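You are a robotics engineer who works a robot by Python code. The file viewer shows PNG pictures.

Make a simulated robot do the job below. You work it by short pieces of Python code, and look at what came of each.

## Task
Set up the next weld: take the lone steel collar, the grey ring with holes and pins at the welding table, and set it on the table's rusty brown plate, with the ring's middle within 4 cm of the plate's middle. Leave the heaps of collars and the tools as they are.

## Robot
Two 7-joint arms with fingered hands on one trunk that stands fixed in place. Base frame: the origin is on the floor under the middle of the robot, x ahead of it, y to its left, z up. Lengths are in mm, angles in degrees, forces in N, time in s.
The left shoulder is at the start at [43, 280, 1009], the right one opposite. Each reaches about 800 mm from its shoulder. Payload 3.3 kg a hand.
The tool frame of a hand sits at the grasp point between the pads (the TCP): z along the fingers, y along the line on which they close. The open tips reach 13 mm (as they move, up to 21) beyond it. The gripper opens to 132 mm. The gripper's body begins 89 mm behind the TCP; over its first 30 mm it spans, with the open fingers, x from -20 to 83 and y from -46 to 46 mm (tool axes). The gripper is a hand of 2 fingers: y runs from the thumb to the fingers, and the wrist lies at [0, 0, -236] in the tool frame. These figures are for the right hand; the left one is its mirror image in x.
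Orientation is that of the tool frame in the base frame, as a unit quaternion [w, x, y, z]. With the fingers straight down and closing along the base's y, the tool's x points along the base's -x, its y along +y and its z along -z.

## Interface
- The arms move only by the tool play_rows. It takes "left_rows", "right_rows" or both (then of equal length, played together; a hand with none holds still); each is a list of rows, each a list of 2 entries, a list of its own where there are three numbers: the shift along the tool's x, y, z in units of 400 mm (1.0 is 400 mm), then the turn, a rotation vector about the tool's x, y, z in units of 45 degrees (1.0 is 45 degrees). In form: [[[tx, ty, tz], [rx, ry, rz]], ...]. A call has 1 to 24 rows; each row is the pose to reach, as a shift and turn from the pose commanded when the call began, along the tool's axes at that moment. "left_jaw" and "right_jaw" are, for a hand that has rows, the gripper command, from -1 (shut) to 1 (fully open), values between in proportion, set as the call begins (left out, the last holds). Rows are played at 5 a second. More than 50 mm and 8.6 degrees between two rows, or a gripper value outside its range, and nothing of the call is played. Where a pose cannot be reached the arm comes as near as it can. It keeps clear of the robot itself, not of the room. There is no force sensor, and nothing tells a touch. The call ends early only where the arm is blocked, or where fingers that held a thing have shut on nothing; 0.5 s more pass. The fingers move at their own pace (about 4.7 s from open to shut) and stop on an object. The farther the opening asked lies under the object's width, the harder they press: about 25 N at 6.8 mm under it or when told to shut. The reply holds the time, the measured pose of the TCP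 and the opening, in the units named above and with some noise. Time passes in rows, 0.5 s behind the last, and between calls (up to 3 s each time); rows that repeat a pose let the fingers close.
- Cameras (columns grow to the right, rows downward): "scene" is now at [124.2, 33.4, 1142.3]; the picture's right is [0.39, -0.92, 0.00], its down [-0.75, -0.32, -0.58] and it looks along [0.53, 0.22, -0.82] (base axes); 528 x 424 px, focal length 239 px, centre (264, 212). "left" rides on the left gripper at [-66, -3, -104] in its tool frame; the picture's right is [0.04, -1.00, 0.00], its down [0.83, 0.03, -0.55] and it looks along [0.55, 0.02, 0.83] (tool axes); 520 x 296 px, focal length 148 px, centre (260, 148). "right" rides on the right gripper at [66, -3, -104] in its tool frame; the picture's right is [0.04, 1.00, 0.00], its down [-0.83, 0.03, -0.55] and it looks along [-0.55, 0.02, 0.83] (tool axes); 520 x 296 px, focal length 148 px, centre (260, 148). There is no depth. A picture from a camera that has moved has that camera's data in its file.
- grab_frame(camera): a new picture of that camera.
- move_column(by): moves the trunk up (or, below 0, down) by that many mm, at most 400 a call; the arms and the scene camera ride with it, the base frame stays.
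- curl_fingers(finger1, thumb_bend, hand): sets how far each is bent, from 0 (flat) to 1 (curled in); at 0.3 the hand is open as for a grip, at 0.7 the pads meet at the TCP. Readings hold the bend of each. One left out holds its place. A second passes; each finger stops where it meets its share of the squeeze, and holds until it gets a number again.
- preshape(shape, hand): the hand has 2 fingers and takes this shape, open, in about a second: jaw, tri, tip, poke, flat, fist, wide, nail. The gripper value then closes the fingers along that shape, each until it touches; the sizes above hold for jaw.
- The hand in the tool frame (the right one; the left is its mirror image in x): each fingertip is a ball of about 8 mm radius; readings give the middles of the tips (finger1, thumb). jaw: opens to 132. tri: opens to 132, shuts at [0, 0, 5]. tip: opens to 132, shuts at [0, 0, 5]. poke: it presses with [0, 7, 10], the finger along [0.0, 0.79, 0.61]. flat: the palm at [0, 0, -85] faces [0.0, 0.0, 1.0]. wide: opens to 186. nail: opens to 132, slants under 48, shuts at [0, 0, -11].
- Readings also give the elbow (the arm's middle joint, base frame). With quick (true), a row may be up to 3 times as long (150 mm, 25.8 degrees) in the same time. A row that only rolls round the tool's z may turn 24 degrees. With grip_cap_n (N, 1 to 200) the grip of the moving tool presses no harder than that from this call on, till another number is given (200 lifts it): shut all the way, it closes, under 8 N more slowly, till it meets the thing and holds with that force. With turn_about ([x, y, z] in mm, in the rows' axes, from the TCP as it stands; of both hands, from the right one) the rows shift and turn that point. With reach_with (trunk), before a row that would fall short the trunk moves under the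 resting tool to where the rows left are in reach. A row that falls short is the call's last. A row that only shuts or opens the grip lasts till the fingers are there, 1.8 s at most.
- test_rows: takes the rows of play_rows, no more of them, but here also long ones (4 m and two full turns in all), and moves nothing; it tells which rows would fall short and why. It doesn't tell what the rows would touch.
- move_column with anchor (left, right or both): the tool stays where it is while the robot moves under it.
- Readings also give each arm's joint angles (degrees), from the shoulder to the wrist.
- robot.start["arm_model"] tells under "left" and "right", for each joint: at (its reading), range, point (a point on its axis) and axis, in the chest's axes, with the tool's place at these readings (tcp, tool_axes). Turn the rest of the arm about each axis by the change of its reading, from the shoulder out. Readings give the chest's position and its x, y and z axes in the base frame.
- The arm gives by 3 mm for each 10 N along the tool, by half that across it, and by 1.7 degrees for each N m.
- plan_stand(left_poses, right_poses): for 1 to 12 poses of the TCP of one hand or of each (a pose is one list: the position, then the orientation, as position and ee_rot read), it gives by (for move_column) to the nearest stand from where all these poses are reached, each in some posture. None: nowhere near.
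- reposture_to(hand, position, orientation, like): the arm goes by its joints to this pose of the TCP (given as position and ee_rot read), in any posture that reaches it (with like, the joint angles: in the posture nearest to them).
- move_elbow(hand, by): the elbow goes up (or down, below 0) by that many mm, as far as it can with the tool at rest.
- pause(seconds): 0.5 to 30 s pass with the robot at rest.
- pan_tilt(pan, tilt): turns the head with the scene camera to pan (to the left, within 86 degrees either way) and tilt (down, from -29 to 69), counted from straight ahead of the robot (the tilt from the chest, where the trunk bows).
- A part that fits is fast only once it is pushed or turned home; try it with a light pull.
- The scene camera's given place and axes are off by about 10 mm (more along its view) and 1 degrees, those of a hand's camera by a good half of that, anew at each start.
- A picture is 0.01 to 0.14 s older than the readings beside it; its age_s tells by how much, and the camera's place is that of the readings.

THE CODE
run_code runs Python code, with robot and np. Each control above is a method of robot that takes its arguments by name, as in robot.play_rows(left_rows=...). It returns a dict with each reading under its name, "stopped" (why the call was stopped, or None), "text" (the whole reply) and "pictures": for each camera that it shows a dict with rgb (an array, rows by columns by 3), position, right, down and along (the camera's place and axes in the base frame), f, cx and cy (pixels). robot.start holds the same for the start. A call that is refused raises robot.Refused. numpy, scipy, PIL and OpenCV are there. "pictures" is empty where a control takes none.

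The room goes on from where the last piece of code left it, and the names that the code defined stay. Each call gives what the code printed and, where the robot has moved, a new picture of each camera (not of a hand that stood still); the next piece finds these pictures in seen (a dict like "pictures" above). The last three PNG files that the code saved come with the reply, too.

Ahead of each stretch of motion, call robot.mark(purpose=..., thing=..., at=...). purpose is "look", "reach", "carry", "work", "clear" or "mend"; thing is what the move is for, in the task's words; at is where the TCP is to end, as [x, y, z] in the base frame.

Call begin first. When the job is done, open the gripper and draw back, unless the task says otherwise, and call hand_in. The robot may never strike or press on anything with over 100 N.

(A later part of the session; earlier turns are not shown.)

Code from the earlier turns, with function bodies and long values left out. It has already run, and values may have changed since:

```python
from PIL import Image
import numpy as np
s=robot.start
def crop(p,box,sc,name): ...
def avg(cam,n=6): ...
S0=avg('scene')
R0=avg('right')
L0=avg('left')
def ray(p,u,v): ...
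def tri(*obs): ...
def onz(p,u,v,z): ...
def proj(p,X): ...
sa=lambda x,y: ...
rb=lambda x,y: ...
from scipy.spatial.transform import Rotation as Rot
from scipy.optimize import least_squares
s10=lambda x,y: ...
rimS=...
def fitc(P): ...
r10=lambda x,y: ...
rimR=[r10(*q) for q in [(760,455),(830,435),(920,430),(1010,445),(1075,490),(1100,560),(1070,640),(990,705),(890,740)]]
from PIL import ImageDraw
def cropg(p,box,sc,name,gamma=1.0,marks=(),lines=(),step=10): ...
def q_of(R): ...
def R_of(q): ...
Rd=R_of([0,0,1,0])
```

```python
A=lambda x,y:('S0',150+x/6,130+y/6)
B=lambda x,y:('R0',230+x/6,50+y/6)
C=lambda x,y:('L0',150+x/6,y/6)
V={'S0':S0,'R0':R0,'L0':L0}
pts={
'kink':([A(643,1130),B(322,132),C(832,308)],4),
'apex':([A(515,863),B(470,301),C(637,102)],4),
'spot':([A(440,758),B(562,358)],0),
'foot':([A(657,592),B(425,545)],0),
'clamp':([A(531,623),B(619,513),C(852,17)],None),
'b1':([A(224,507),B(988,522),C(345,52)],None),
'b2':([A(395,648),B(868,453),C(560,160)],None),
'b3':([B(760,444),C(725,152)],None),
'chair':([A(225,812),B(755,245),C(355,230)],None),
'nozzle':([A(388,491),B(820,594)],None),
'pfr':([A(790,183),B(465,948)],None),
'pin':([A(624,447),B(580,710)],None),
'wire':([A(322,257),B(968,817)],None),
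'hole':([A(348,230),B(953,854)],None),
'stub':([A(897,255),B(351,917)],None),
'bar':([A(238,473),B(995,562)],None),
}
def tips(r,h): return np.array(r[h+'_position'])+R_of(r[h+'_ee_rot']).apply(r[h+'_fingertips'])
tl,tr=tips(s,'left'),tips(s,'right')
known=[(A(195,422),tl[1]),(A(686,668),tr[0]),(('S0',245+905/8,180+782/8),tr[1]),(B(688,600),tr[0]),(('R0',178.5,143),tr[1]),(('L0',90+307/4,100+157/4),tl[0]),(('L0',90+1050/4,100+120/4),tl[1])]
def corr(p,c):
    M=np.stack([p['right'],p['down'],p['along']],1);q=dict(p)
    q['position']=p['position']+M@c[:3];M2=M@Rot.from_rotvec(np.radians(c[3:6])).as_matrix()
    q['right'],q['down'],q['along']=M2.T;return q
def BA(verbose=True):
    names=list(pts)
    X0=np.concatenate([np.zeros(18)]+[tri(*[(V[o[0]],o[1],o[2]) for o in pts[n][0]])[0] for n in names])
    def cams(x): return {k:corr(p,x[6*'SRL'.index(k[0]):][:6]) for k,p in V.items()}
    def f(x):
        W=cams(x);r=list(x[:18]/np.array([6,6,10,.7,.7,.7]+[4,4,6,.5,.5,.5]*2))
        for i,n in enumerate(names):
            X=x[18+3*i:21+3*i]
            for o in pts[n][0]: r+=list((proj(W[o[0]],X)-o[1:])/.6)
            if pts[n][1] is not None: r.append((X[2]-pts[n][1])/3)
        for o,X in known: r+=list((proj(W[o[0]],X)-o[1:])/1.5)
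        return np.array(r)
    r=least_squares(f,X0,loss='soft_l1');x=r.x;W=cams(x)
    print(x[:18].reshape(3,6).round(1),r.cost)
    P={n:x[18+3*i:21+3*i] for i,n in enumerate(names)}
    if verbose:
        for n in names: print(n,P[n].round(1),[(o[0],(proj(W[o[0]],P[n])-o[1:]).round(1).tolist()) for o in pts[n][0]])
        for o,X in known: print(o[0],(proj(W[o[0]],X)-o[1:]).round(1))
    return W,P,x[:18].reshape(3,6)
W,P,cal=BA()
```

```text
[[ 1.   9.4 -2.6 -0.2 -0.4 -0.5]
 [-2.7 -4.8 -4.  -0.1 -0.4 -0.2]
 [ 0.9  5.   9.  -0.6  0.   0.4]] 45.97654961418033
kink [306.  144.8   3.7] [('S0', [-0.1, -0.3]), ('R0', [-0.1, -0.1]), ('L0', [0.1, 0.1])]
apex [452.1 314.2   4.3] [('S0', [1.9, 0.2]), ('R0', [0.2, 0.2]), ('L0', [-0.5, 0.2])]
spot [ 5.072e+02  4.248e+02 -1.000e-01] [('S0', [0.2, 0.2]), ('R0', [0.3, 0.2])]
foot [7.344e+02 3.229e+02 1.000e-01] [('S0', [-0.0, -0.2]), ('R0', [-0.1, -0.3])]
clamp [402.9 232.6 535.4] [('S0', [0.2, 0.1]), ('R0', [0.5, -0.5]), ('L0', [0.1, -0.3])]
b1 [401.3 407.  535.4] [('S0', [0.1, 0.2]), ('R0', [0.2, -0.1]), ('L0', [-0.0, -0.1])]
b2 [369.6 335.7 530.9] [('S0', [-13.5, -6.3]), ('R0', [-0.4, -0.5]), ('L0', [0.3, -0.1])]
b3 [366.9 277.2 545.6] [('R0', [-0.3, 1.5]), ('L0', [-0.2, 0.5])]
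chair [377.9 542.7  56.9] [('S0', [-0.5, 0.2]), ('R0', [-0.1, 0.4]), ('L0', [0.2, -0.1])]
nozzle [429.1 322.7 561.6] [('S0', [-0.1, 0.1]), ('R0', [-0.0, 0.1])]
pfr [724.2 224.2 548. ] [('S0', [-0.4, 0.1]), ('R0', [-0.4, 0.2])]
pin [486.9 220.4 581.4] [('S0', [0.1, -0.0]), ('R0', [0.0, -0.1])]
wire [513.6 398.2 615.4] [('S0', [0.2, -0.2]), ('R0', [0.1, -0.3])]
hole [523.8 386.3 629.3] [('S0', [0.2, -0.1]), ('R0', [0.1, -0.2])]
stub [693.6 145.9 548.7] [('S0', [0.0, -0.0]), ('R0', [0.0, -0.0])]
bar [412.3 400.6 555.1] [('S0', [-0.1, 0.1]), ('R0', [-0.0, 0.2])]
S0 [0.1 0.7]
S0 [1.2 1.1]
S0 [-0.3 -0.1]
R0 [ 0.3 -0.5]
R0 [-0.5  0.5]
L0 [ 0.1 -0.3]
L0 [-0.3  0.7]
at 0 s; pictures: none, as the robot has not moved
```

```python
pts['b2']=([B(868,453),C(560,160)],None);pts['b3']=([A(405,648),B(755,444),C(725,152)],None)
W,P,cal=BA()
def axis_of(c): 
    n=np.array([np.tan(np.radians(c[4])),np.tan(np.radians(c[5])),1]);return n/np.linalg.norm(n)
def circ(c,dz=0,n=73,dr=0):
    a=axis_of(c);e1=np.cross([0,1,0],a);e1/=np.linalg.norm(e1);e2=np.cross(a,e1);t=np.linspace(0,2*np.pi,n)
    return c[:3]+dz*a+(c[3]+dr)*(np.outer(np.cos(t),e1)+np.outer(np.sin(t),e2))
def fitrim(obs,c0):
    def f(c):
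        r=[]
        for k,Q in obs.items():
            U=proj(W[k],circ(c,n=361))
            for q in Q:
                i=np.argmin(np.linalg.norm(U[:-1]-q,axis=1));t=U[i+1]-U[i];t/=np.linalg.norm(t);d=q-U[i];r.append(t[0]*d[1]-t[1]*d[0])
        return r
    r=least_squares(f,c0,diff_step=1e-4);print(r.x.round(1),np.abs(r.fun).max().round(2));return r.x
c=fitrim({'S0':rimS,'R0':rimR},[495,340,645,58,-3,-5])
cropg(S0,(180,130,300,230),9,'a.png',.7,lines=[proj(W['S0'],circ(c)),proj(W['S0'],circ(c,-95))])
cropg(R0,(295,125,415,225),9,'b.png',.7,lines=[proj(W['R0'],circ(c)),proj(W['R0'],circ(c,-95))])
import cv2
def top(p,z,name,x0=380,x1=820,y0=140,y1=520,sc=2.5,gamma=.7,lines=()):
    xs=np.arange(x1,x0,-1/sc);ys=np.arange(y1,y0,-1/sc);X,Y=np.meshgrid(xs,ys,indexing='ij')
    U=proj(p,np.stack([X,Y,np.full_like(X,z)],-1)).astype('float32')-.5
    a=cv2.remap(np.asarray(p['rgb'],'float32'),U[...,0],U[...,1],cv2.INTER_CUBIC)
    im=Image.fromarray((255*(np.clip(a,0,255)/255)**gamma).astype('uint8'));d=ImageDraw.Draw(im)
    for x in range(400,x1,50):
        d.text((0,(x1-x)*sc-5),str(x),fill=(255,255,0))
        for y in range(150,y1,50):
            u,v=(y1-y)*sc,(x1-x)*sc;d.line([u-3,v,u+3,v],fill=(255,255,0));d.line([u,v-3,u,v+3],fill=(255,255,0));d.text((u-8,0),str(y),fill=(255,255,0))
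    for l in lines: d.line([((y1-m[1])*sc,(x1-m[0])*sc) for m in l],fill=(0,255,255))
    im.save(name)
top(W['S0'],545,'c.png')
```

```text
[[ 1.8  9.9 -1.  -0.2 -0.4 -0.5]
 [-2.6 -4.8 -4.5 -0.1 -0.4 -0.2]
 [ 0.8  5.   9.  -0.6  0.   0.4]] 14.329613925098844
kink [306.2 144.9   3.7] [('S0', [-0.3, -0.2]), ('R0', [-0.2, -0.1]), ('L0', [0.2, 0.1])]
apex [452.1 314.7   4.2] [('S0', [1.7, 0.1]), ('R0', [0.2, 0.2]), ('L0', [-0.5, 0.2])]
spot [ 5.073e+02  4.246e+02 -1.000e-01] [('S0', [0.1, 0.2]), ('R0', [0.2, 0.2])]
foot [7.344e+02 3.229e+02 1.000e-01] [('S0', [-0.1, -0.3]), ('R0', [-0.2, -0.3])]
clamp [403.  232.7 534.9] [('S0', [-0.1, 0.1]), ('R0', [0.3, -0.6]), ('L0', [0.2, -0.3])]
b1 [401.2 407.  535.6] [('S0', [-0.2, 0.1]), ('R0', [0.0, -0.1]), ('L0', [0.1, -0.2])]
b2 [369.5 336.3 533.2] [('R0', [0.1, -0.2]), ('L0', [0.1, -0.2])]
b3 [366.2 277.7 541.4] [('S0', [0.7, -0.3]), ('R0', [-0.2, 0.5]), ('L0', [-0.4, 1.2])]
chair [377.9 543.   56.9] [('S0', [-0.7, 0.2]), ('R0', [-0.1, 0.3]), ('L0', [0.2, -0.1])]
nozzle [426.6 319.5 565.8] [('S0', [-0.1, 0.1]), ('R0', [-0.0, 0.1])]
pfr [719.7 222.5 551.5] [('S0', [-0.4, 0.1]), ('R0', [-0.4, 0.2])]
pin [483.9 218.4 585.3] [('S0', [0.0, -0.0]), ('R0', [0.0, -0.0])]
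wire [510.4 394.6 618.8] [('S0', [0.2, -0.2]), ('R0', [0.1, -0.3])]
hole [520.6 382.9 632.5] [('S0', [0.2, -0.1]), ('R0', [0.1, -0.2])]
stub [689.5 145.  552.1] [('S0', [0.0, -0.0]), ('R0', [0.0, -0.0])]
bar [410.  396.8 559.2] [('S0', [-0.1, 0.1]), ('R0', [-0.0, 0.1])]
S0 [-0.7  0.3]
S0 [0.8 0.9]
S0 [-0.3 -0. ]
R0 [-0.1 -0.5]
R0 [-0.3  0.5]
L0 [ 0.2 -0.4]
L0 [-0.1  0.8]
[490.  338.3 636.5  54.5  -3.3  -9.5] 0.4
at 0 s; pictures: a.png, b.png, c.png
```

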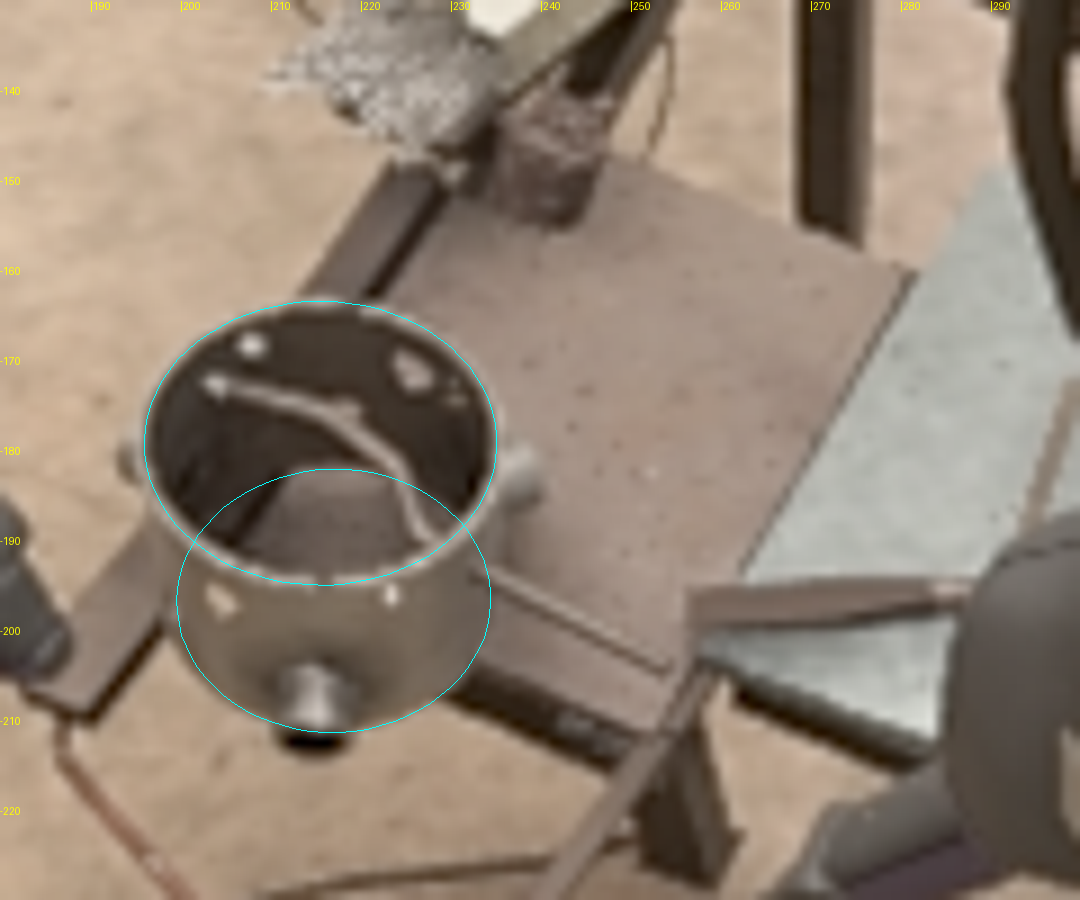

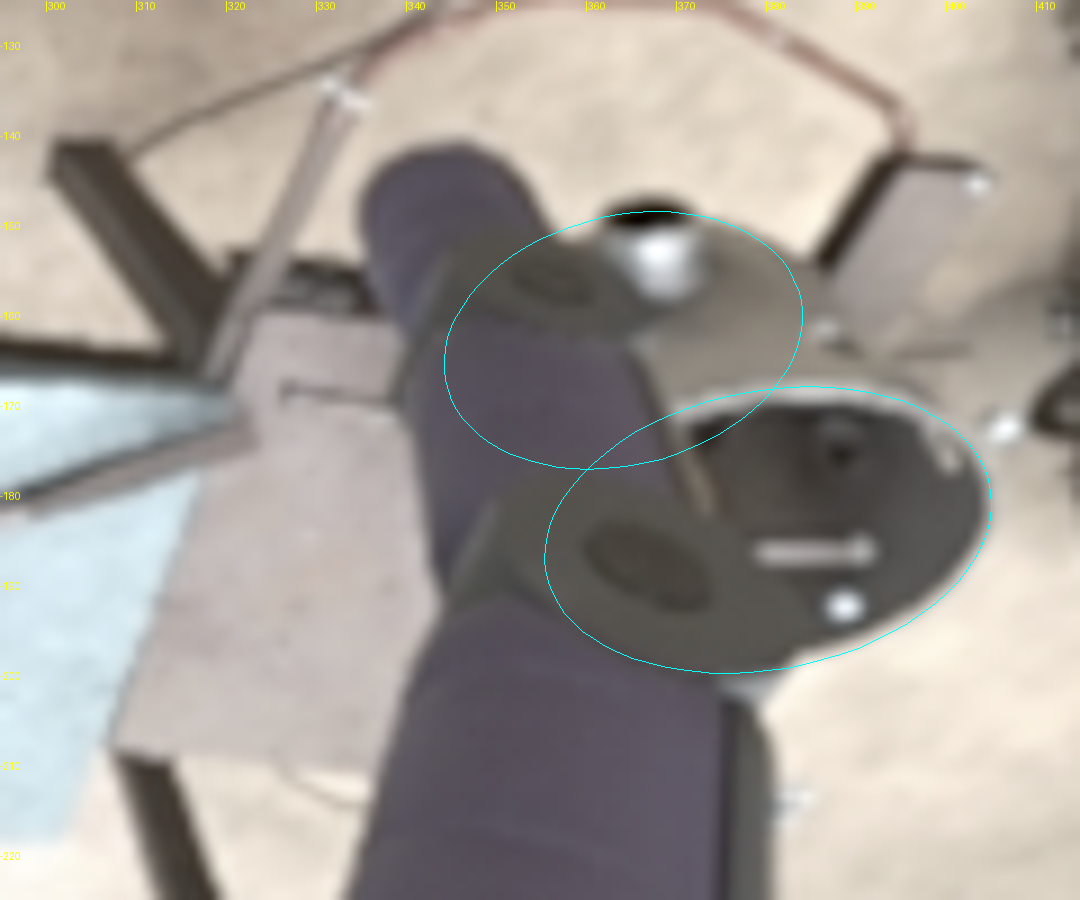

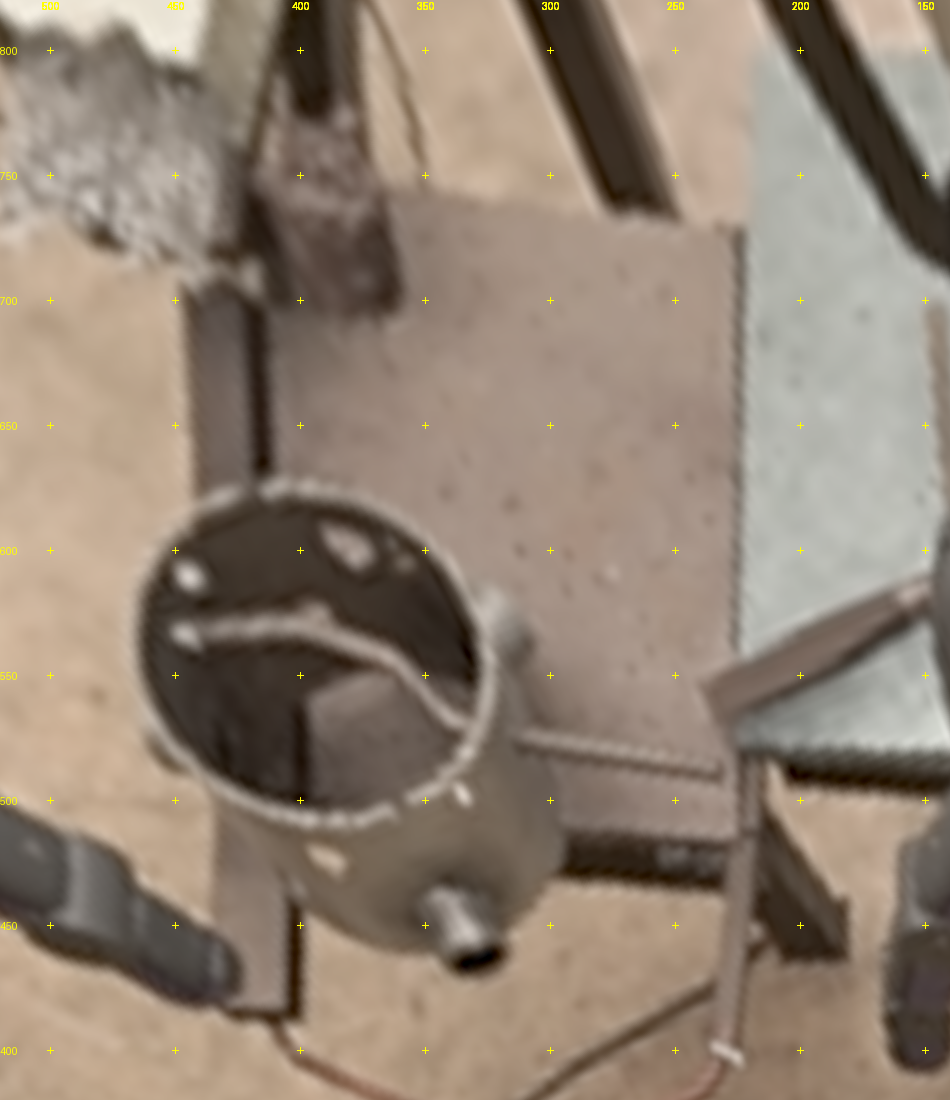

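```python
from scipy.spatial.transform import Slerp
cur={'p':np.array(s['left_position'],float),'R':R_of(s['left_ee_rot'])}
def row(p,R,base=None):
    b=base or cur
    return [(b['R'].inv().apply(np.array(p,float)-b['p'])/400).tolist(),(np.degrees((b['R'].inv()*R).as_rotvec())/45).tolist()]
Rp=Rot.from_euler('y',-12,degrees=True)*Rd
def Rn_of(n):
    v=np.cross([0,0,1],n);return Rot.from_rotvec(v/np.linalg.norm(v)*np.arcsin(np.linalg.norm(v)))
n=axis_of(c);Rg=Rn_of(n)*Rp
print(robot.test_rows(left_rows=[row(c[:3]+75*n,Rg),row(c[:3]-8*n,Rg),row(c[:3]+35*n,Rg)]+[row([x,320,660],Rp) for x in (520,540,560,580,612)])['text'])
for x in (480,500,520,540,560,580,600,612,630,650,670,690):
    print(x,robot.plan_stand(left_poses=[[x,320,628]+q_of(Rp)])['by'],end='; ')
print()
# same poses relative to a trunk lowered by 150 (bow ignored)
d=np.array([0,0,150])
print(robot.test_rows(left_rows=[row(c[:3]+75*n+d,Rg),row(c[:3]-8*n+d,Rg),row(c[:3]+35*n+d,Rg)]+[row(np.array([x,320,660])+d,Rp) for x in (520,540,560,580,612)])['text'])
```

```text
every row is in reach
left fingertips at the last pose, as now bent (base frame): [[612.0, 393.0, 657.0], [612.0, 244.0, 656.0]]
480 0.0; 500 0.0; 520 0.0; 540 -100.0; 560 -100.0; 580 -200.0; 600 -200.0; 612 -200.0; 630 -200.0; 650 -200.0; 670 None; 690 None; 
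every row is in reach
left fingertips at the last pose, as now bent (base frame): [[612.0, 393.0, 807.0], [612.0, 244.0, 806.0]]
at 0 s; pictures: scene
```

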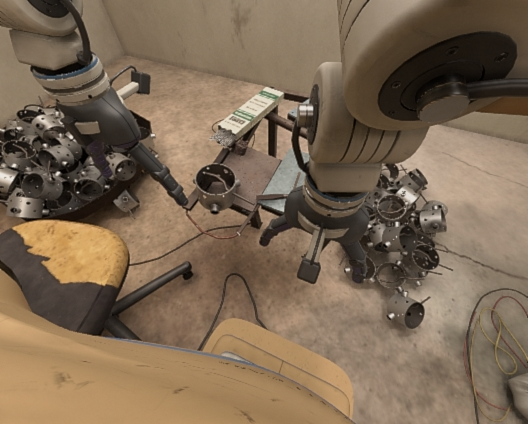

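```python
for dz in (0,150):
  for x in (612,630,650,680):
    d=np.array([0,0,dz])
    print(dz,x,robot.test_rows(left_rows=[row(c[:3]+75*n+d,Rg),row(c[:3]-8*n+d,Rg),row(c[:3]+35*n+d,Rg),row(np.array([x,320,660])+d,Rp),row(np.array([x,320,622])+d,Rp)])['text'])
am=s['arm_model']['left']
def fk(q):
    pts_=np.array(am['point']+[am['tcp']],float);ax=np.array(am['axis'],float)
    for i in range(7):
        R=Rot.from_rotvec(ax[i]*np.radians(q[i]-am['at'][i]))
        pts_[i+1:]=pts_[i]+R.apply(pts_[i+1:]-pts_[i])
        if i<6: ax[i+1:]=R.apply(ax[i+1:])
    return pts_
for e in (2,20,40,60,90):
    q=list(am['at']);q[3]=e;p_=fk(q);print(e,np.linalg.norm(p_[5]-p_[1]))
```

```text
0 612 every row is in reach
left fingertips at the last pose, as now bent (base frame): [[612.0, 393.0, 619.0], [612.0, 244.0, 618.0]]
0 630 left hand would fall short: row 4, 5 (row 4: joint 3 at its end (1 is at the shoulder); short by 6.0 mm and 0.0 degrees; another posture of the arm reaches the last pose; with reach_with the robot looks for a place from which the rows are in reach)
left fingertips at the last pose, as now bent (base frame): [[630.0, 393.0, 619.0], [630.0, 244.0, 618.0]]
0 650 left hand would fall short: row 4, 5 (row 4: joint 3 at its end (1 is at the shoulder); short by 25.0 mm and 1.0 degrees; the last pose is in reach with the trunk moved by -50.0 mm; with reach_with the robot looks for a place from which the rows are in reach)
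left fingertips at the last pose, as now bent (base frame): [[650.0, 393.0, 619.0], [650.0, 244.0, 619.0]]
0 680 left hand would fall short: row 4, 5 (row 4: joint 3 at its end (1 is at the shoulder); short by 54.0 mm and 3.0 degrees; the last pose is in reach with the trunk moved by -150.0 mm; with reach_with the robot looks for a place from which the rows are in reach)
left fingertips at the last pose, as now bent (base frame): [[680.0, 393.0, 619.0], [680.0, 244.0, 619.0]]
150 612 every row is in reach
left fingertips at the last pose, as now bent (base frame): [[612.0, 393.0, 769.0], [612.0, 244.0, 768.0]]
150 630 left hand would fall short: row 4, 5 (row 4: joint 3 at its end (1 is at the shoulder); short by 12.0 mm and 1.0 degrees; another posture of the arm reaches the last pose; with reach_with the robot looks for a place from which the rows are in reach)
left fingertips at the last pose, as now bent (base frame): [[630.0, 393.0, 769.0], [630.0, 244.0, 768.0]]
150 650 left hand would fall short: row 4, 5 (row 4: joint 3 at its end (1 is at the shoulder); short by 31.0 mm and 2.0 degrees; another posture of the arm reaches the last pose; with reach_with the robot looks for a place from which the rows are in reach)
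left fingertips at the last pose, as now bent (base frame): [[650.0, 393.0, 769.0], [650.0, 244.0, 769.0]]
150 680 left hand would fall short: row 4, 5 (row 4: joint 3 at its end (1 is at the shoulder); short by 59.0 mm and 3.0 degrees; no clear posture reaches the last pose from here; it does with the tool turned by [21.0, -21.0, 4.0] degrees about the base axes; with reach_with the robot looks for a place from which the rows are in reach)
left fingertips at the last pose, as now bent (base frame): [[680.0, 393.0, 769.0], [680.0, 244.0, 769.0]]
2 503.06513302826863
20 504.6423768768304
40 492.528474523817
60 466.2414689115093
90 402.44950535250007
at 0 s; pictures: scene
```

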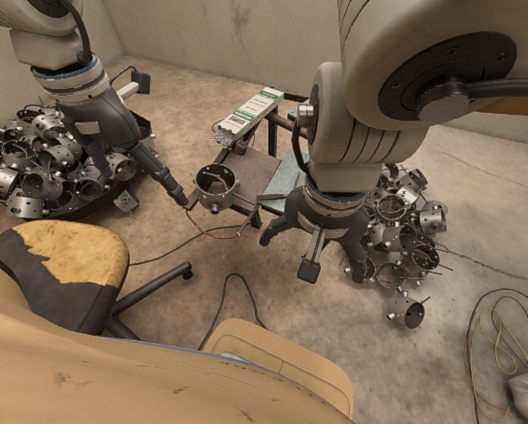

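```python
def ease(N):
    t=np.arange(1,N+1)/N;return t*t*(3-2*t)
def show(r):
    print({k:r[k] for k in ('stopped','time','left_position','left_ee_rot','left_finger_gap','left_fingertips','left_joint angles','chest position','right_position')})
def play(poses,**kw):
    r=robot.play_rows(left_rows=[row(p,R) for p,R in poses],**kw)
    cur['p'],cur['R']=np.array(poses[-1][0],float),poses[-1][1]
    show(r);return r
def line(p,R,N):
    sl=Slerp([0,1],Rot.concatenate([cur['R'],R]))
    return [(cur['p']+(np.array(p,float)-cur['p'])*t,sl(t)) for t in ease(N)]
robot.mark(purpose='reach',thing='lone steel collar',at=(c[:3]-8*n).round().tolist())
r1=play(line(c[:3]+75*n+[0,0,135],Rg,9))
print(r1['text'])
V['L1']=avg('left');V['S1']=avg('scene')
cropg(V['L1'],(170,0,370,170),6,'a.png',.8)
```

```text
{'stopped': None, 'time': 2.9, 'left_position': [484.8, 323.1, 846.9], 'left_ee_rot': [0.132, 0.011, 0.988, 0.083], 'left_finger_gap': 131.9, 'left_fingertips': [[-0.2, 73.5, 4.9], [-0.4, -74.6, 5.4]], 'left_joint angles': [139.0, 29.8, -128.0, 100.4, -71.5, 14.9, -117.7], 'chest position': [27.9, 2.6, 1011.3], 'right_position': [282.3, 24.0, 800.7]}
time: 2.9
left_position: [484.8, 323.1, 846.9]
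left_ee_rot: [0.132, 0.011, 0.988, 0.083]
left_finger_gap: 131.9
left_shape: jaw
left_bend: [0.3, 0.3]
left_fingertips: [[-0.2, 73.5, 4.9], [-0.4, -74.6, 5.4]]
left_joint angles: [139.0, 29.8, -128.0, 100.4, -71.5, 14.9, -117.7]
left_elbow: [249.3, 404.9, 1173.3]
right_position: [282.3, 24.0, 800.7]
right_ee_rot: [-0.002, 0.0, 1.0, -0.001]
right_finger_gap: 131.6
right_shape: jaw
right_bend: [0.3, 0.3]
right_fingertips: [[-0.3, 74.0, 6.0], [0.2, -73.7, 4.8]]
right_joint angles: [118.8, -14.2, -88.0, 96.4, -83.8, 21.0, 112.2]
right_elbow: [297.7, -181.6, 1115.5]
left joints allow a turn about the tool's z of: [60.0, -290.0]
trunk travel left (down, up): [-293.0, 468.0]
chest position: [27.9, 2.6, 1011.3]
chest axes: [[0.9932, -0.0002, -0.116], [0.0, 1.0, -0.0015], [0.116, 0.0015, 0.9932]]
head pan, tilt: [22.7, 54.6]
at 3 s; pictures: scene, left, a.png
```

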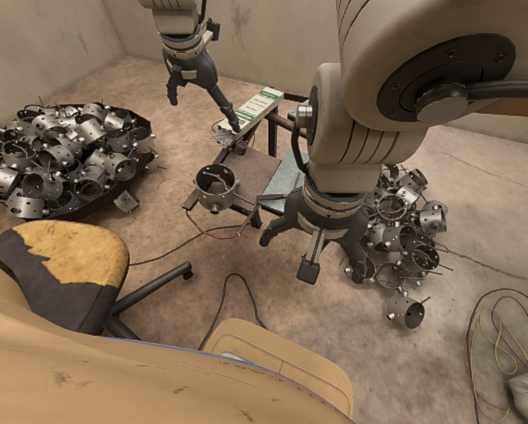

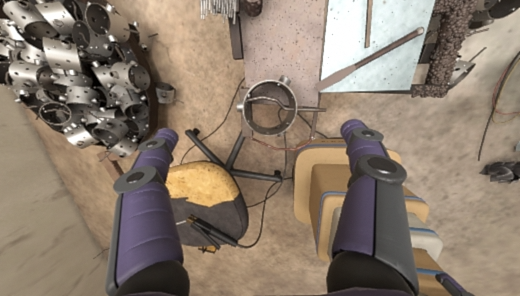

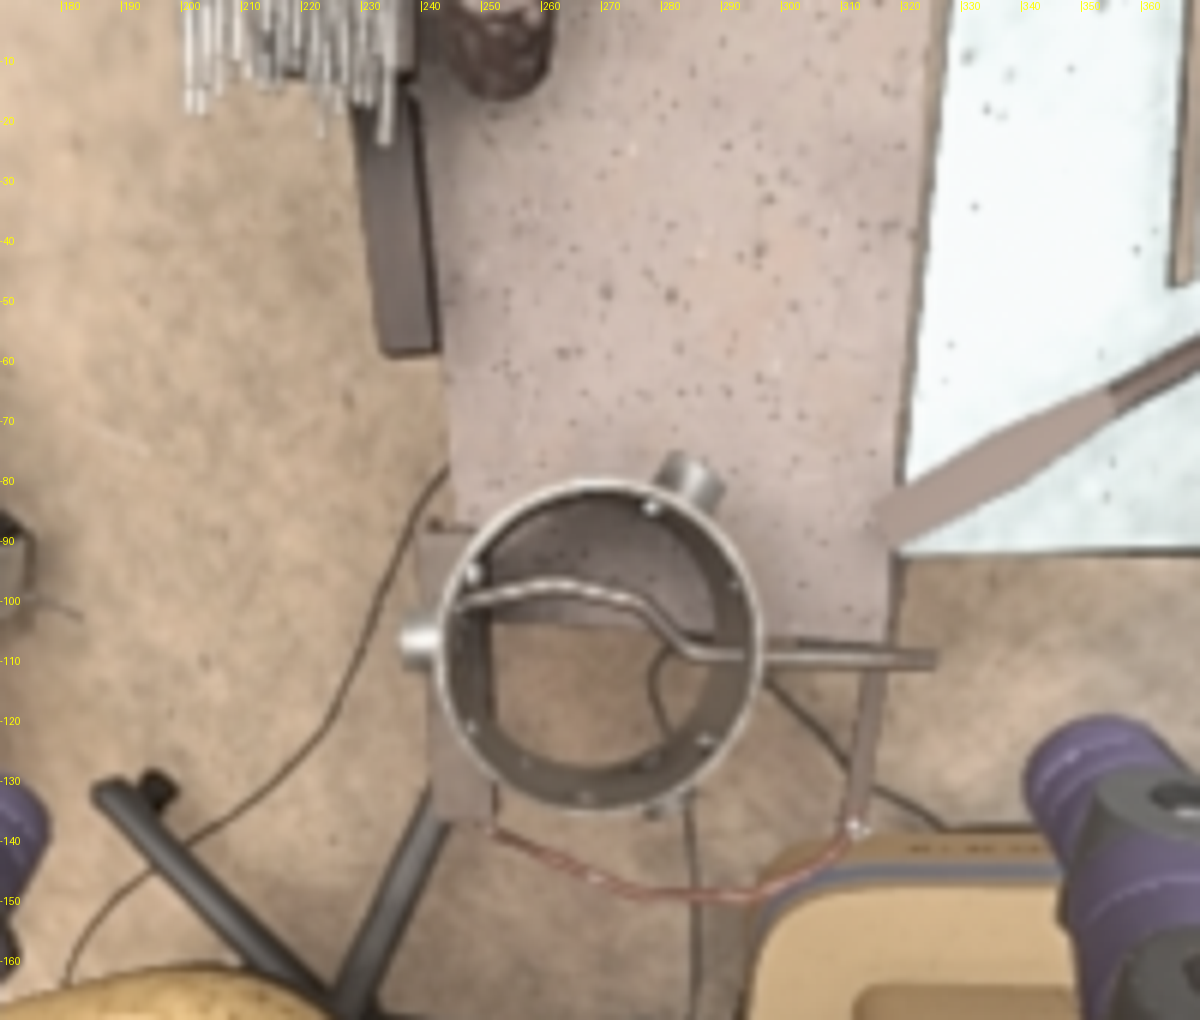

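```python
D=lambda x,y:('L1',170+x/6,y/6)
for k,o in dict(clamp=D(858,828),b2=D(628,890),b3=D(752,897),pin=D(936,660),wire=D(460,603),hole=D(472,572),bar=D(492,820)).items(): pts[k][0].append(o)
pts['stubn']=([D(1182,285),B(357,822)],None)
pts['tool']=([D(873,505),A(638,394),B(560,745)],None)
W,P,cal=BA()
rimL=[D(*q)[1:] for q in [(442,640),(462,565),(520,505),(600,484),(680,507),(738,565),(759,645),(740,725),(680,790),(595,811),(515,785),(460,720)]]
c=fitrim({'S0':rimS,'R0':rimR,'L1':rimL},c)
cropg(V['L1'],(220,60,340,160),9,'a.png',.8,lines=[proj(W['L1'],circ(c)),proj(W['L1'],circ(c,-90,dr=-1.5))])
top(W['L1'],545,'b.png',gamma=1.2);top(W['S1'],545,'c.png')
```

```text
[[ 2.7 10.2 -0.7 -0.2 -0.6 -0.5]
 [-3.  -4.7 -4.7 -0.1 -0.2 -0.2]
 [ 0.8  4.8  9.5 -0.6  0.1  0.2]] 17.559272383125435
kink [306.1 146.5   3.9] [('S0', [-0.2, -0.3]), ('R0', [-0.3, -0.1]), ('L0', [0.0, 0.1])]
apex [451.5 316.8   4.4] [('S0', [1.8, 0.2]), ('R0', [0.1, 0.1]), ('L0', [-0.7, 0.2])]
spot [ 5.068e+02  4.273e+02 -1.000e-01] [('S0', [0.1, 0.2]), ('R0', [0.2, 0.2])]
foot [7.340e+02 3.258e+02 1.000e-01] [('S0', [-0.1, -0.3]), ('R0', [-0.2, -0.4])]
clamp [401.8 232.7 537.9] [('S0', [-0.0, -0.1]), ('R0', [0.3, -0.5]), ('L0', [0.7, -0.0]), ('L1', [-0.4, -0.3])]
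b1 [400.  406.9 537.7] [('S0', [-0.2, 0.0]), ('R0', [0.0, -0.1]), ('L0', [0.1, -0.1])]
b2 [368.5 336.7 535.4] [('R0', [0.3, -0.2]), ('L0', [-0.0, 0.0]), ('L1', [0.4, -0.4])]
b3 [366.4 278.5 541.3] [('S0', [0.8, -0.4]), ('R0', [-0.6, 0.6]), ('L0', [-0.6, 1.0]), ('L1', [-0.1, 0.3])]
chair [375.9 542.2  62.8] [('S0', [-0.6, 0.1]), ('R0', [-0.2, 0.3]), ('L0', [0.2, -0.1])]
nozzle [425.  319.2 568.2] [('S0', [-0.1, 0.1]), ('R0', [-0.0, 0.1])]
pfr [715.7 222.7 555. ] [('S0', [-0.4, 0.1]), ('R0', [-0.4, 0.2])]
pin [480.6 217.4 589.7] [('S0', [0.1, 0.0]), ('R0', [0.1, 0.0]), ('L1', [-0.0, -0.0])]
wire [507.3 391.8 622.8] [('S0', [0.5, -0.2]), ('R0', [-0.0, -0.1]), ('L1', [-0.3, 0.2])]
hole [518.3 382.5 634.8] [('S0', [0.0, -0.1]), ('R0', [0.2, -0.2]), ('L1', [0.1, -0.1])]
stub [685.6 145.5 555.5] [('S0', [-0.0, 0.0]), ('R0', [-0.0, 0.0])]
bar [409.5 398.7 559.5] [('S0', [-0.4, 0.1]), ('R0', [0.0, 0.1]), ('L1', [0.3, -0.2])]
stubn [605.  138.5 549.6] [('L1', [0.1, -0.1]), ('R0', [0.2, -0.2])]
tool [538.1 238.  552.3] [('L1', [0.1, -0.2]), ('S0', [-0.1, 0.4]), ('R0', [0.3, 0.1])]
S0 [-0.6  0.2]
S0 [0.9 0.9]
S0 [-0.1 -0. ]
R0 [-0.4 -0.6]
R0 [-0.4  0.3]
L0 [-0.4 -0.5]
L0 [0.  1.3]
[488.4 338.2 638.5  54.7  -2.7  -9.2] 0.55
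at 3 s; pictures: a.png, b.png, c.png
```

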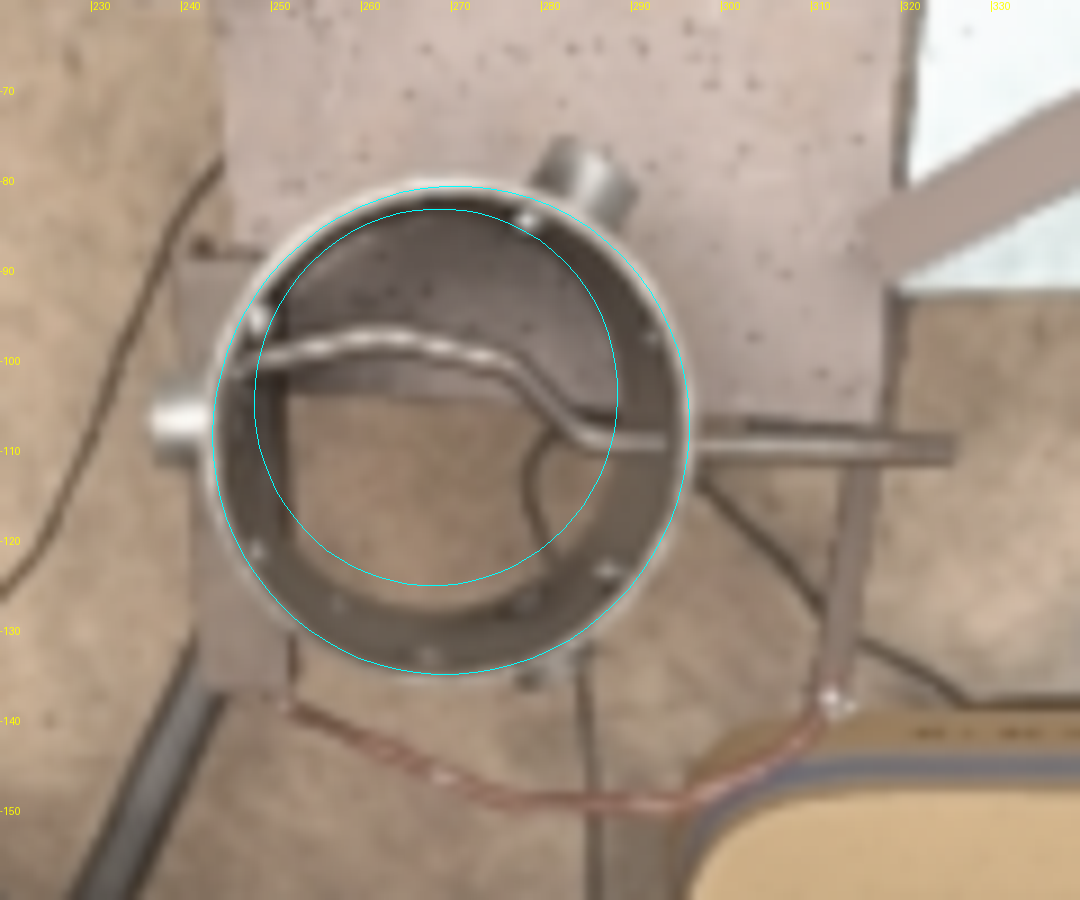

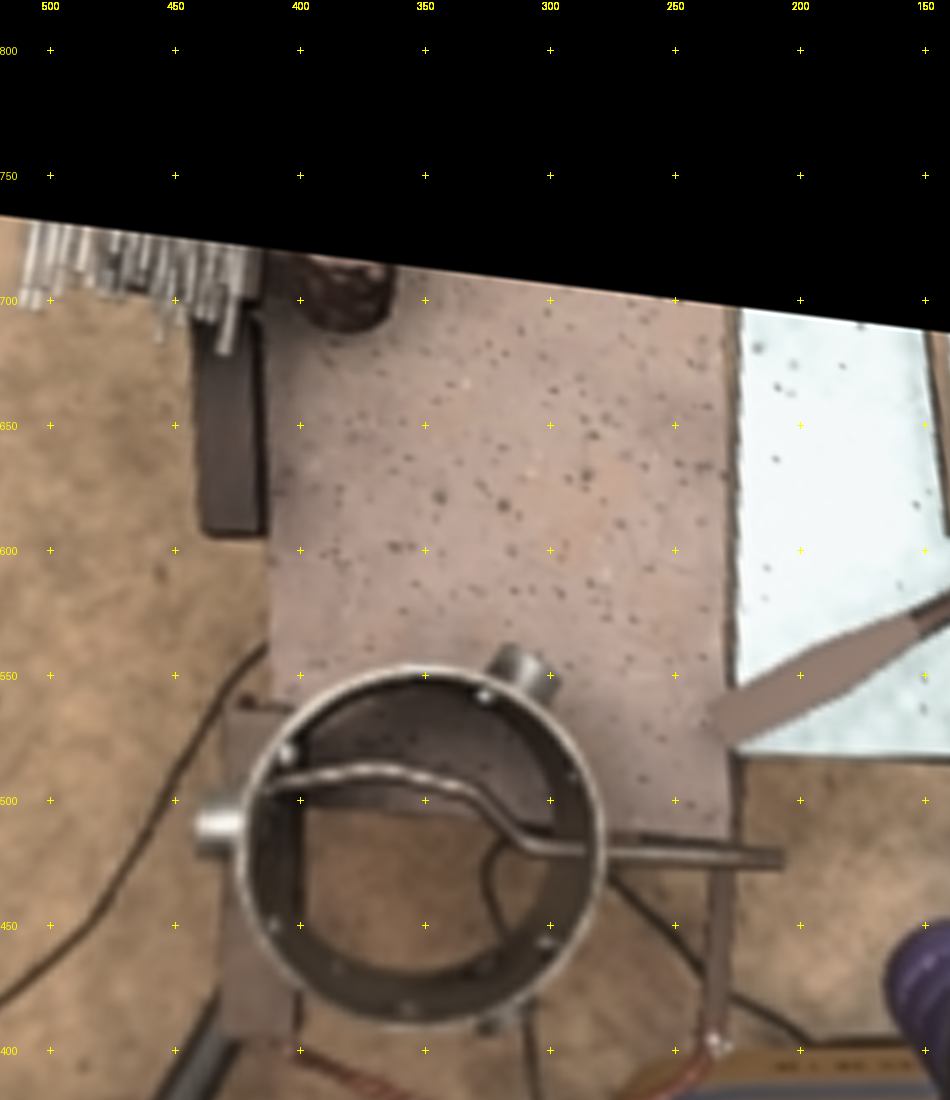

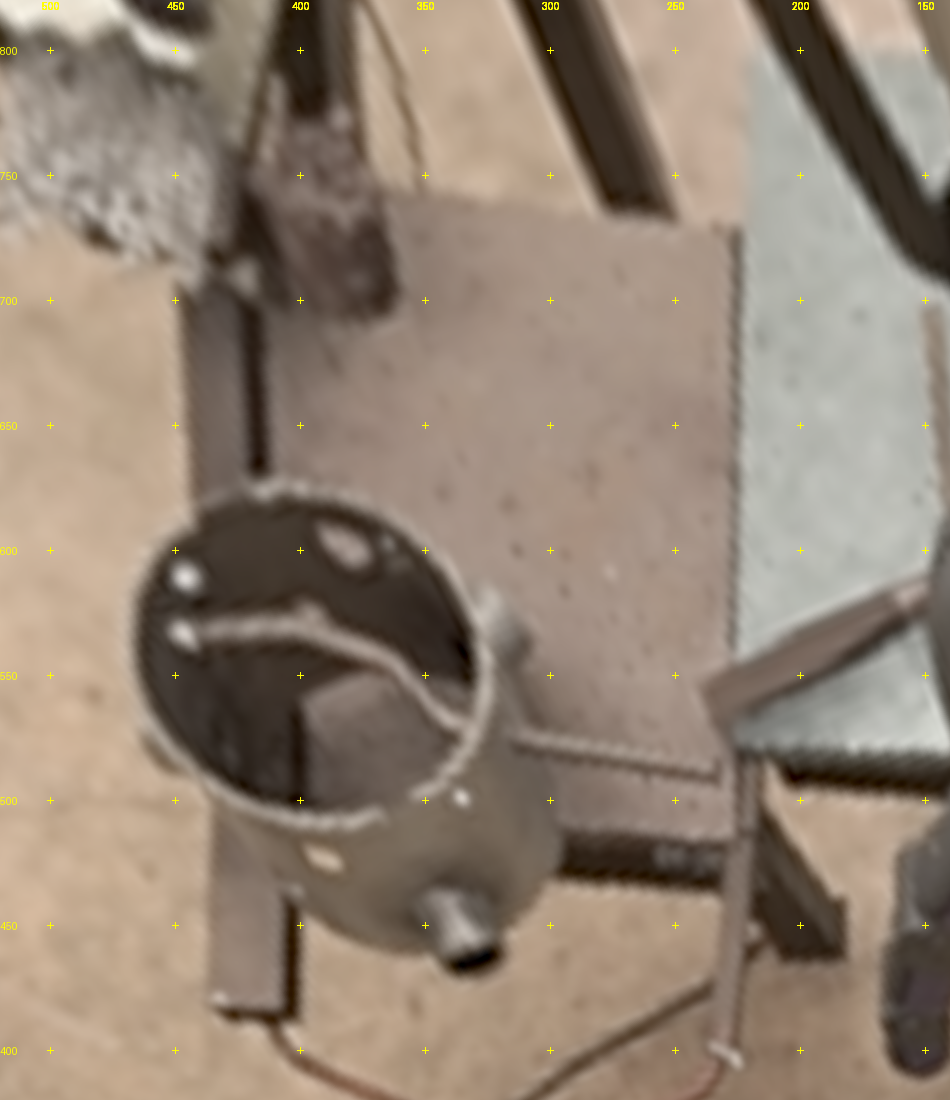

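```python
r2=robot.move_column(by=-135);print(r2['text'])
V['L2']=avg('left');V['S2']=avg('scene')
W['L2']=corr(V['L2'],cal[2]);W['S2']=corr(V['S2'],cal[0])
c[4]=0
cropg(V['L2'],(170,50,370,220),6,'a.png',.8,lines=[proj(W['L2'],circ(c)),proj(W['L2'],circ(c,-87,dr=-1.5))])
u=proj(W['S2'],c[:3]).astype(int);print(u)
cropg(V['S2'],(u[0]-50,u[1]-70,u[0]+100,u[1]+60),8,'b.png',.7,lines=[proj(W['S2'],circ(c)),proj(W['S2'],circ(c,-87))],marks=proj(W['S2'],tips(r2,'left')))
```

```text
time: 5.2
left_position: [483.6, 325.1, 712.2]
left_ee_rot: [0.135, 0.009, 0.987, 0.084]
left_finger_gap: 131.9
left_shape: jaw
left_bend: [0.3, 0.3]
left_fingertips: [[-0.2, 73.5, 4.9], [-0.4, -74.6, 5.4]]
left_joint angles: [140.5, 36.6, -113.4, 107.0, -84.0, 9.6, -115.5]
left_elbow: [272.7, 432.3, 1015.0]
right_position: [282.0, 25.1, 647.7]
right_ee_rot: [-0.036, -0.001, 0.999, 0.0]
right_finger_gap: 131.6
right_shape: jaw
right_bend: [0.3, 0.3]
right_fingertips: [[-0.3, 74.0, 6.0], [0.2, -73.7, 4.8]]
right_joint angles: [121.3, -14.4, -87.1, 98.6, -83.8, 20.5, 114.7]
right_elbow: [329.4, -181.6, 960.6]
trunk travel left (down, up): [-158.0, 603.0]
chest position: [51.7, 2.2, 876.8]
chest axes: [[0.9722, -0.0004, -0.2343], [0.0, 1.0, -0.0016], [0.2343, 0.0016, 0.9722]]
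head pan, tilt: [22.7, 54.6]
[197 148]
at 5 s; pictures: scene, right, left, a.png, b.png
```

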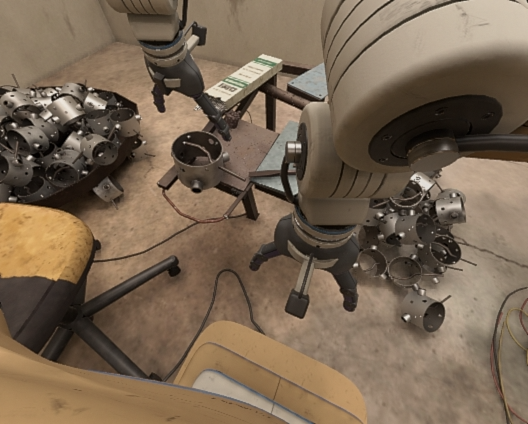

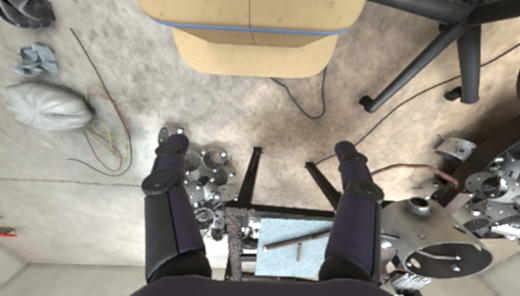

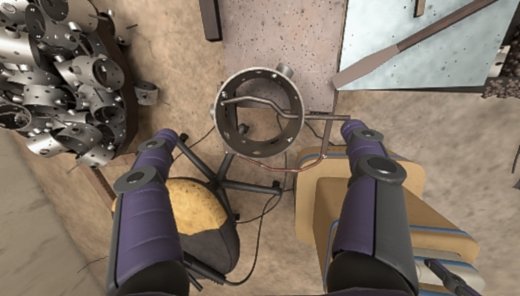

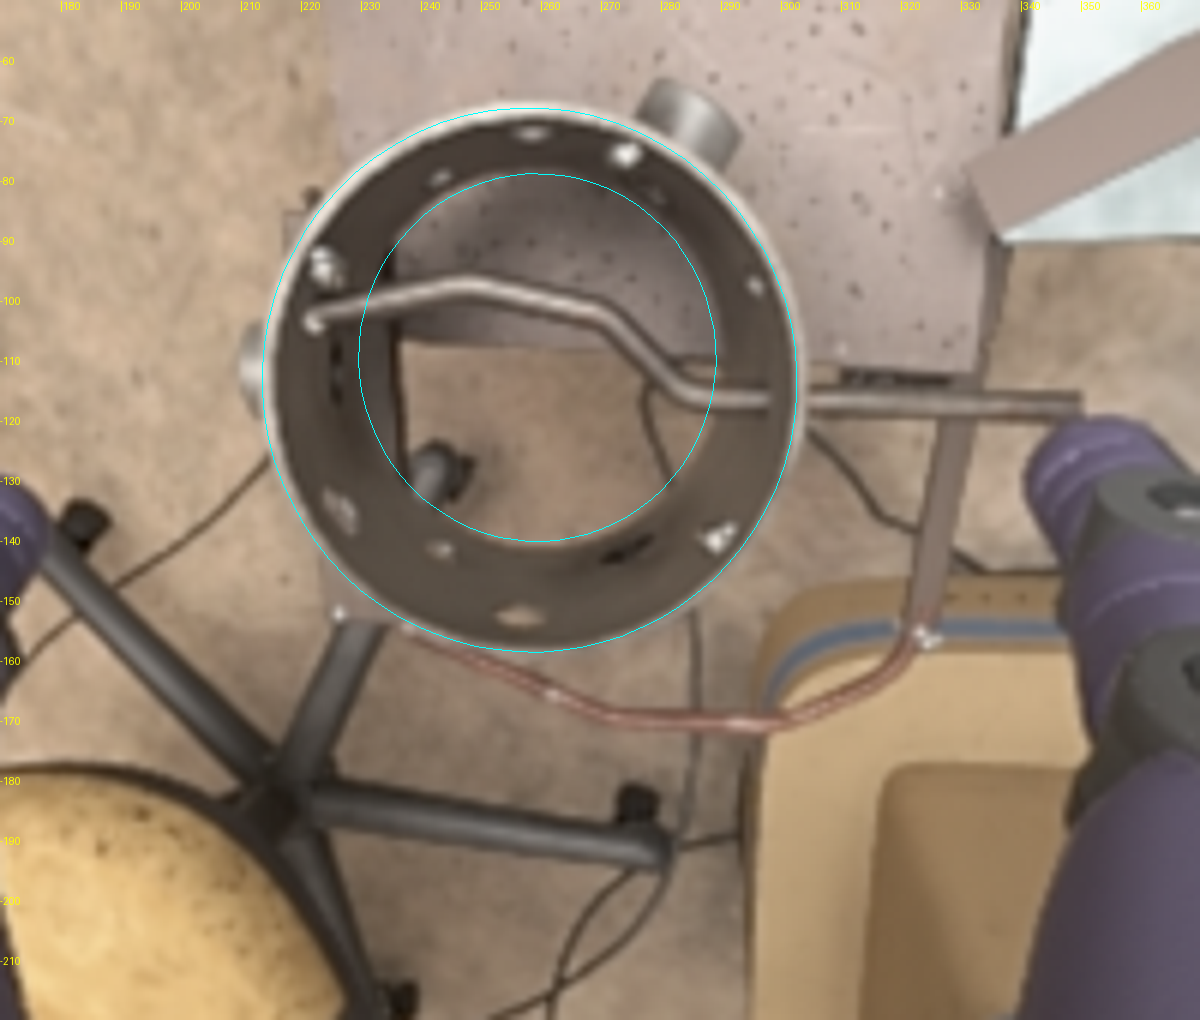

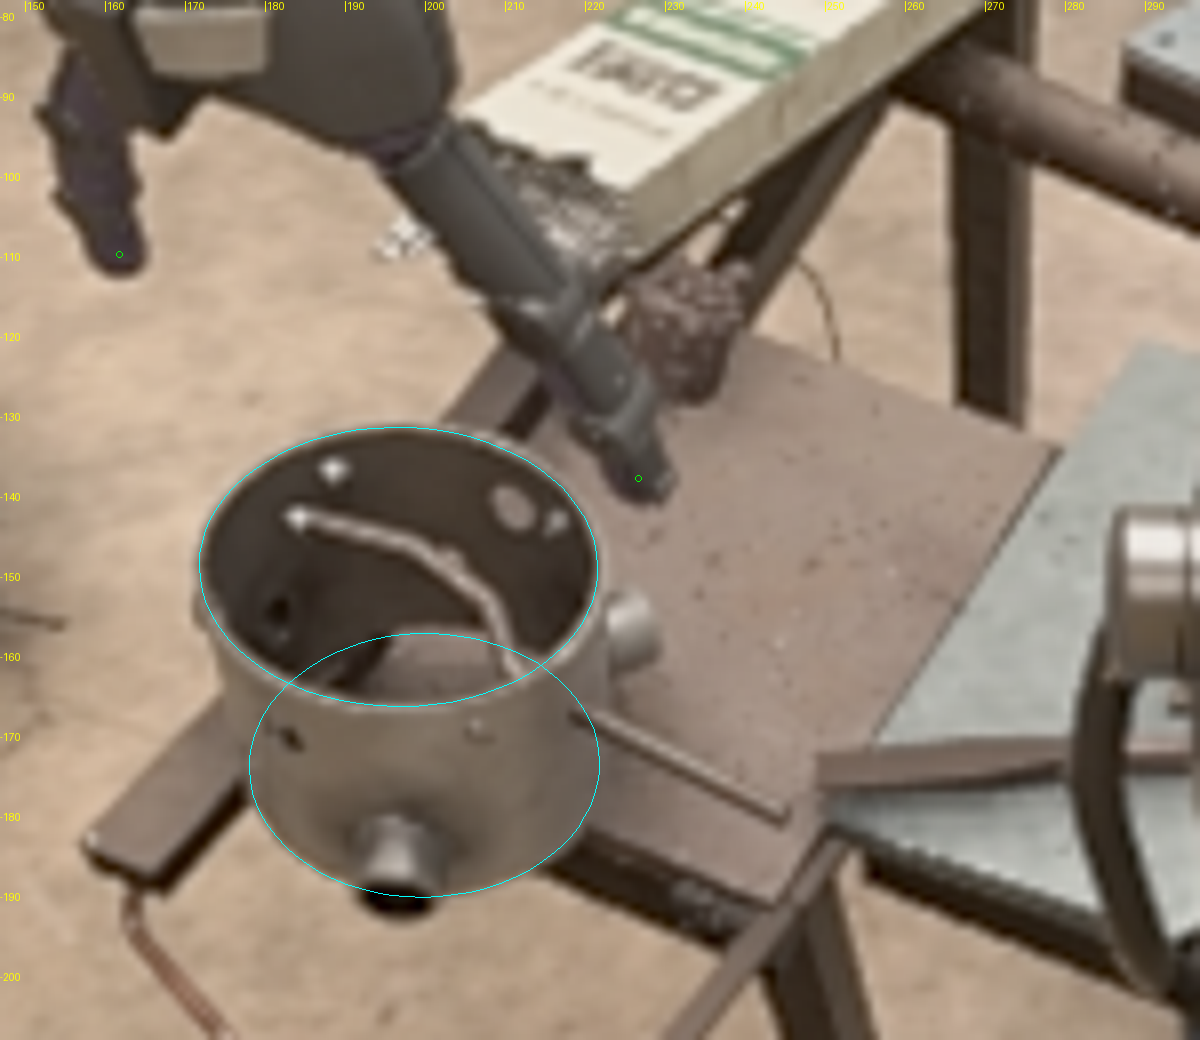

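```python
def meas(k=6):
    rs=[robot.grab_frame(camera='left') for _ in range(k)]
    return np.mean([r['left_position'] for r in rs],0),Rot.concatenate([R_of(r['left_ee_rot']) for r in rs]).mean()
try:
    p,R=meas();print(p,q_of(R))
except Exception as e:
    print('err',e);p,R=np.array(r2['left_position'],float),R_of(r2['left_ee_rot'])
cur['p'],cur['R']=p,R
c=np.array([488.4,337.7,638.5,54.8,0,-9.2]);n=axis_of(c)
Rp=Rot.from_euler('z',7,degrees=True)*Rot.from_euler('y',-14,degrees=True)*Rd
Rg=Rn_of(n)*Rp
pg=c[:3]+Rg.apply([0,0,7]);pp=np.array([614,320,545+85])+Rp.apply([0,0,7])
print(pg,pp)
print(robot.test_rows(left_rows=[row(pg+30*n,Rg),row(pg,Rg)])['text'])
print(robot.test_rows(left_rows=[row(pg+30*n,Rg),row(pg,Rg),row(pg+[0,0,30],Rg),row(pp+[0,0,35],Rp),row(pp,Rp),row(pp+[-20,0,90],Rp)])['text'])
print(robot.test_rows(left_rows=[row(pg+30*n,Rg),row(pg,Rg),row(pg+[0,0,30],Rg),row(pp+[30,0,35],Rp),row(pp+[30,0,0],Rp)])['text'])
```

```text
err 'left_position'
[490.08083053 338.98964945 631.82829759] [615.68083053 320.20638004 623.20792992]
every row is in reach
left fingertips at the last pose, as now bent (base frame): [[483.0, 412.0, 638.0], [501.0, 266.0, 615.0]]
every row is in reach
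left fingertips at the last pose, as now bent (base frame): [[589.0, 393.0, 707.0], [607.0, 245.0, 707.0]]
every row is in reach
left fingertips at the last pose, as now bent (base frame): [[638.0, 393.0, 617.0], [656.0, 245.0, 617.0]]
at 5 s; pictures: scene
```

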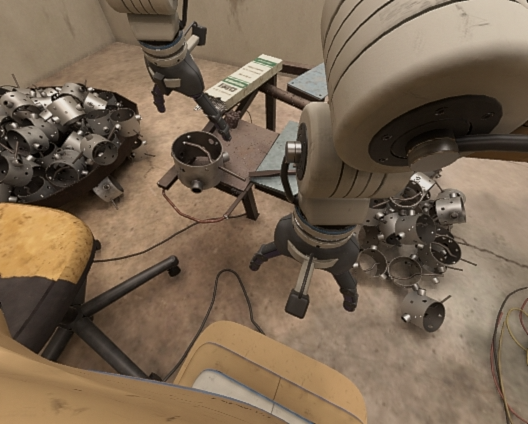

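```python
robot.mark(purpose='reach',thing='lone steel collar',at=pg.round().tolist())
r3=play(line(pg,Rg,7))
def look(i,r,cc,H=85):
    V['L%d'%i]=avg('left');V['S%d'%i]=avg('scene')
    W['L%d'%i]=corr(V['L%d'%i],cal[2]);W['S%d'%i]=corr(V['S%d'%i],cal[0])
    L,S=W['L%d'%i],W['S%d'%i]
    cropg(L,(110,0,410,260),4,'a.png',.8,lines=[proj(L,circ(cc)),proj(L,circ(cc,-H,dr=-1.5))])
    u=proj(S,cc[:3]).astype(int);box=(u[0]-60,u[1]-50,u[0]+80,u[1]+70);print(box)
    cropg(S,box,8,'b.png',.7,lines=[proj(S,circ(cc)),proj(S,circ(cc,-H))],marks=proj(S,tips(r,'left')))
look(3,r3,c)
```

```text
{'stopped': None, 'time': 7.0, 'left_position': [488.8, 338.5, 630.9], 'left_ee_rot': [0.123, -0.05, 0.987, 0.088], 'left_finger_gap': 131.9, 'left_fingertips': [[-0.2, 73.5, 4.9], [-0.4, -74.6, 5.4]], 'left_joint angles': [134.6, 35.0, -125.2, 106.5, -72.2, 2.5, -107.6], 'chest position': [51.9, 1.6, 876.2], 'right_position': [282.2, 25.2, 647.2]}
(np.int64(137), np.int64(97), np.int64(277), np.int64(217))
at 7 s; pictures: scene, left, a.png, b.png
```

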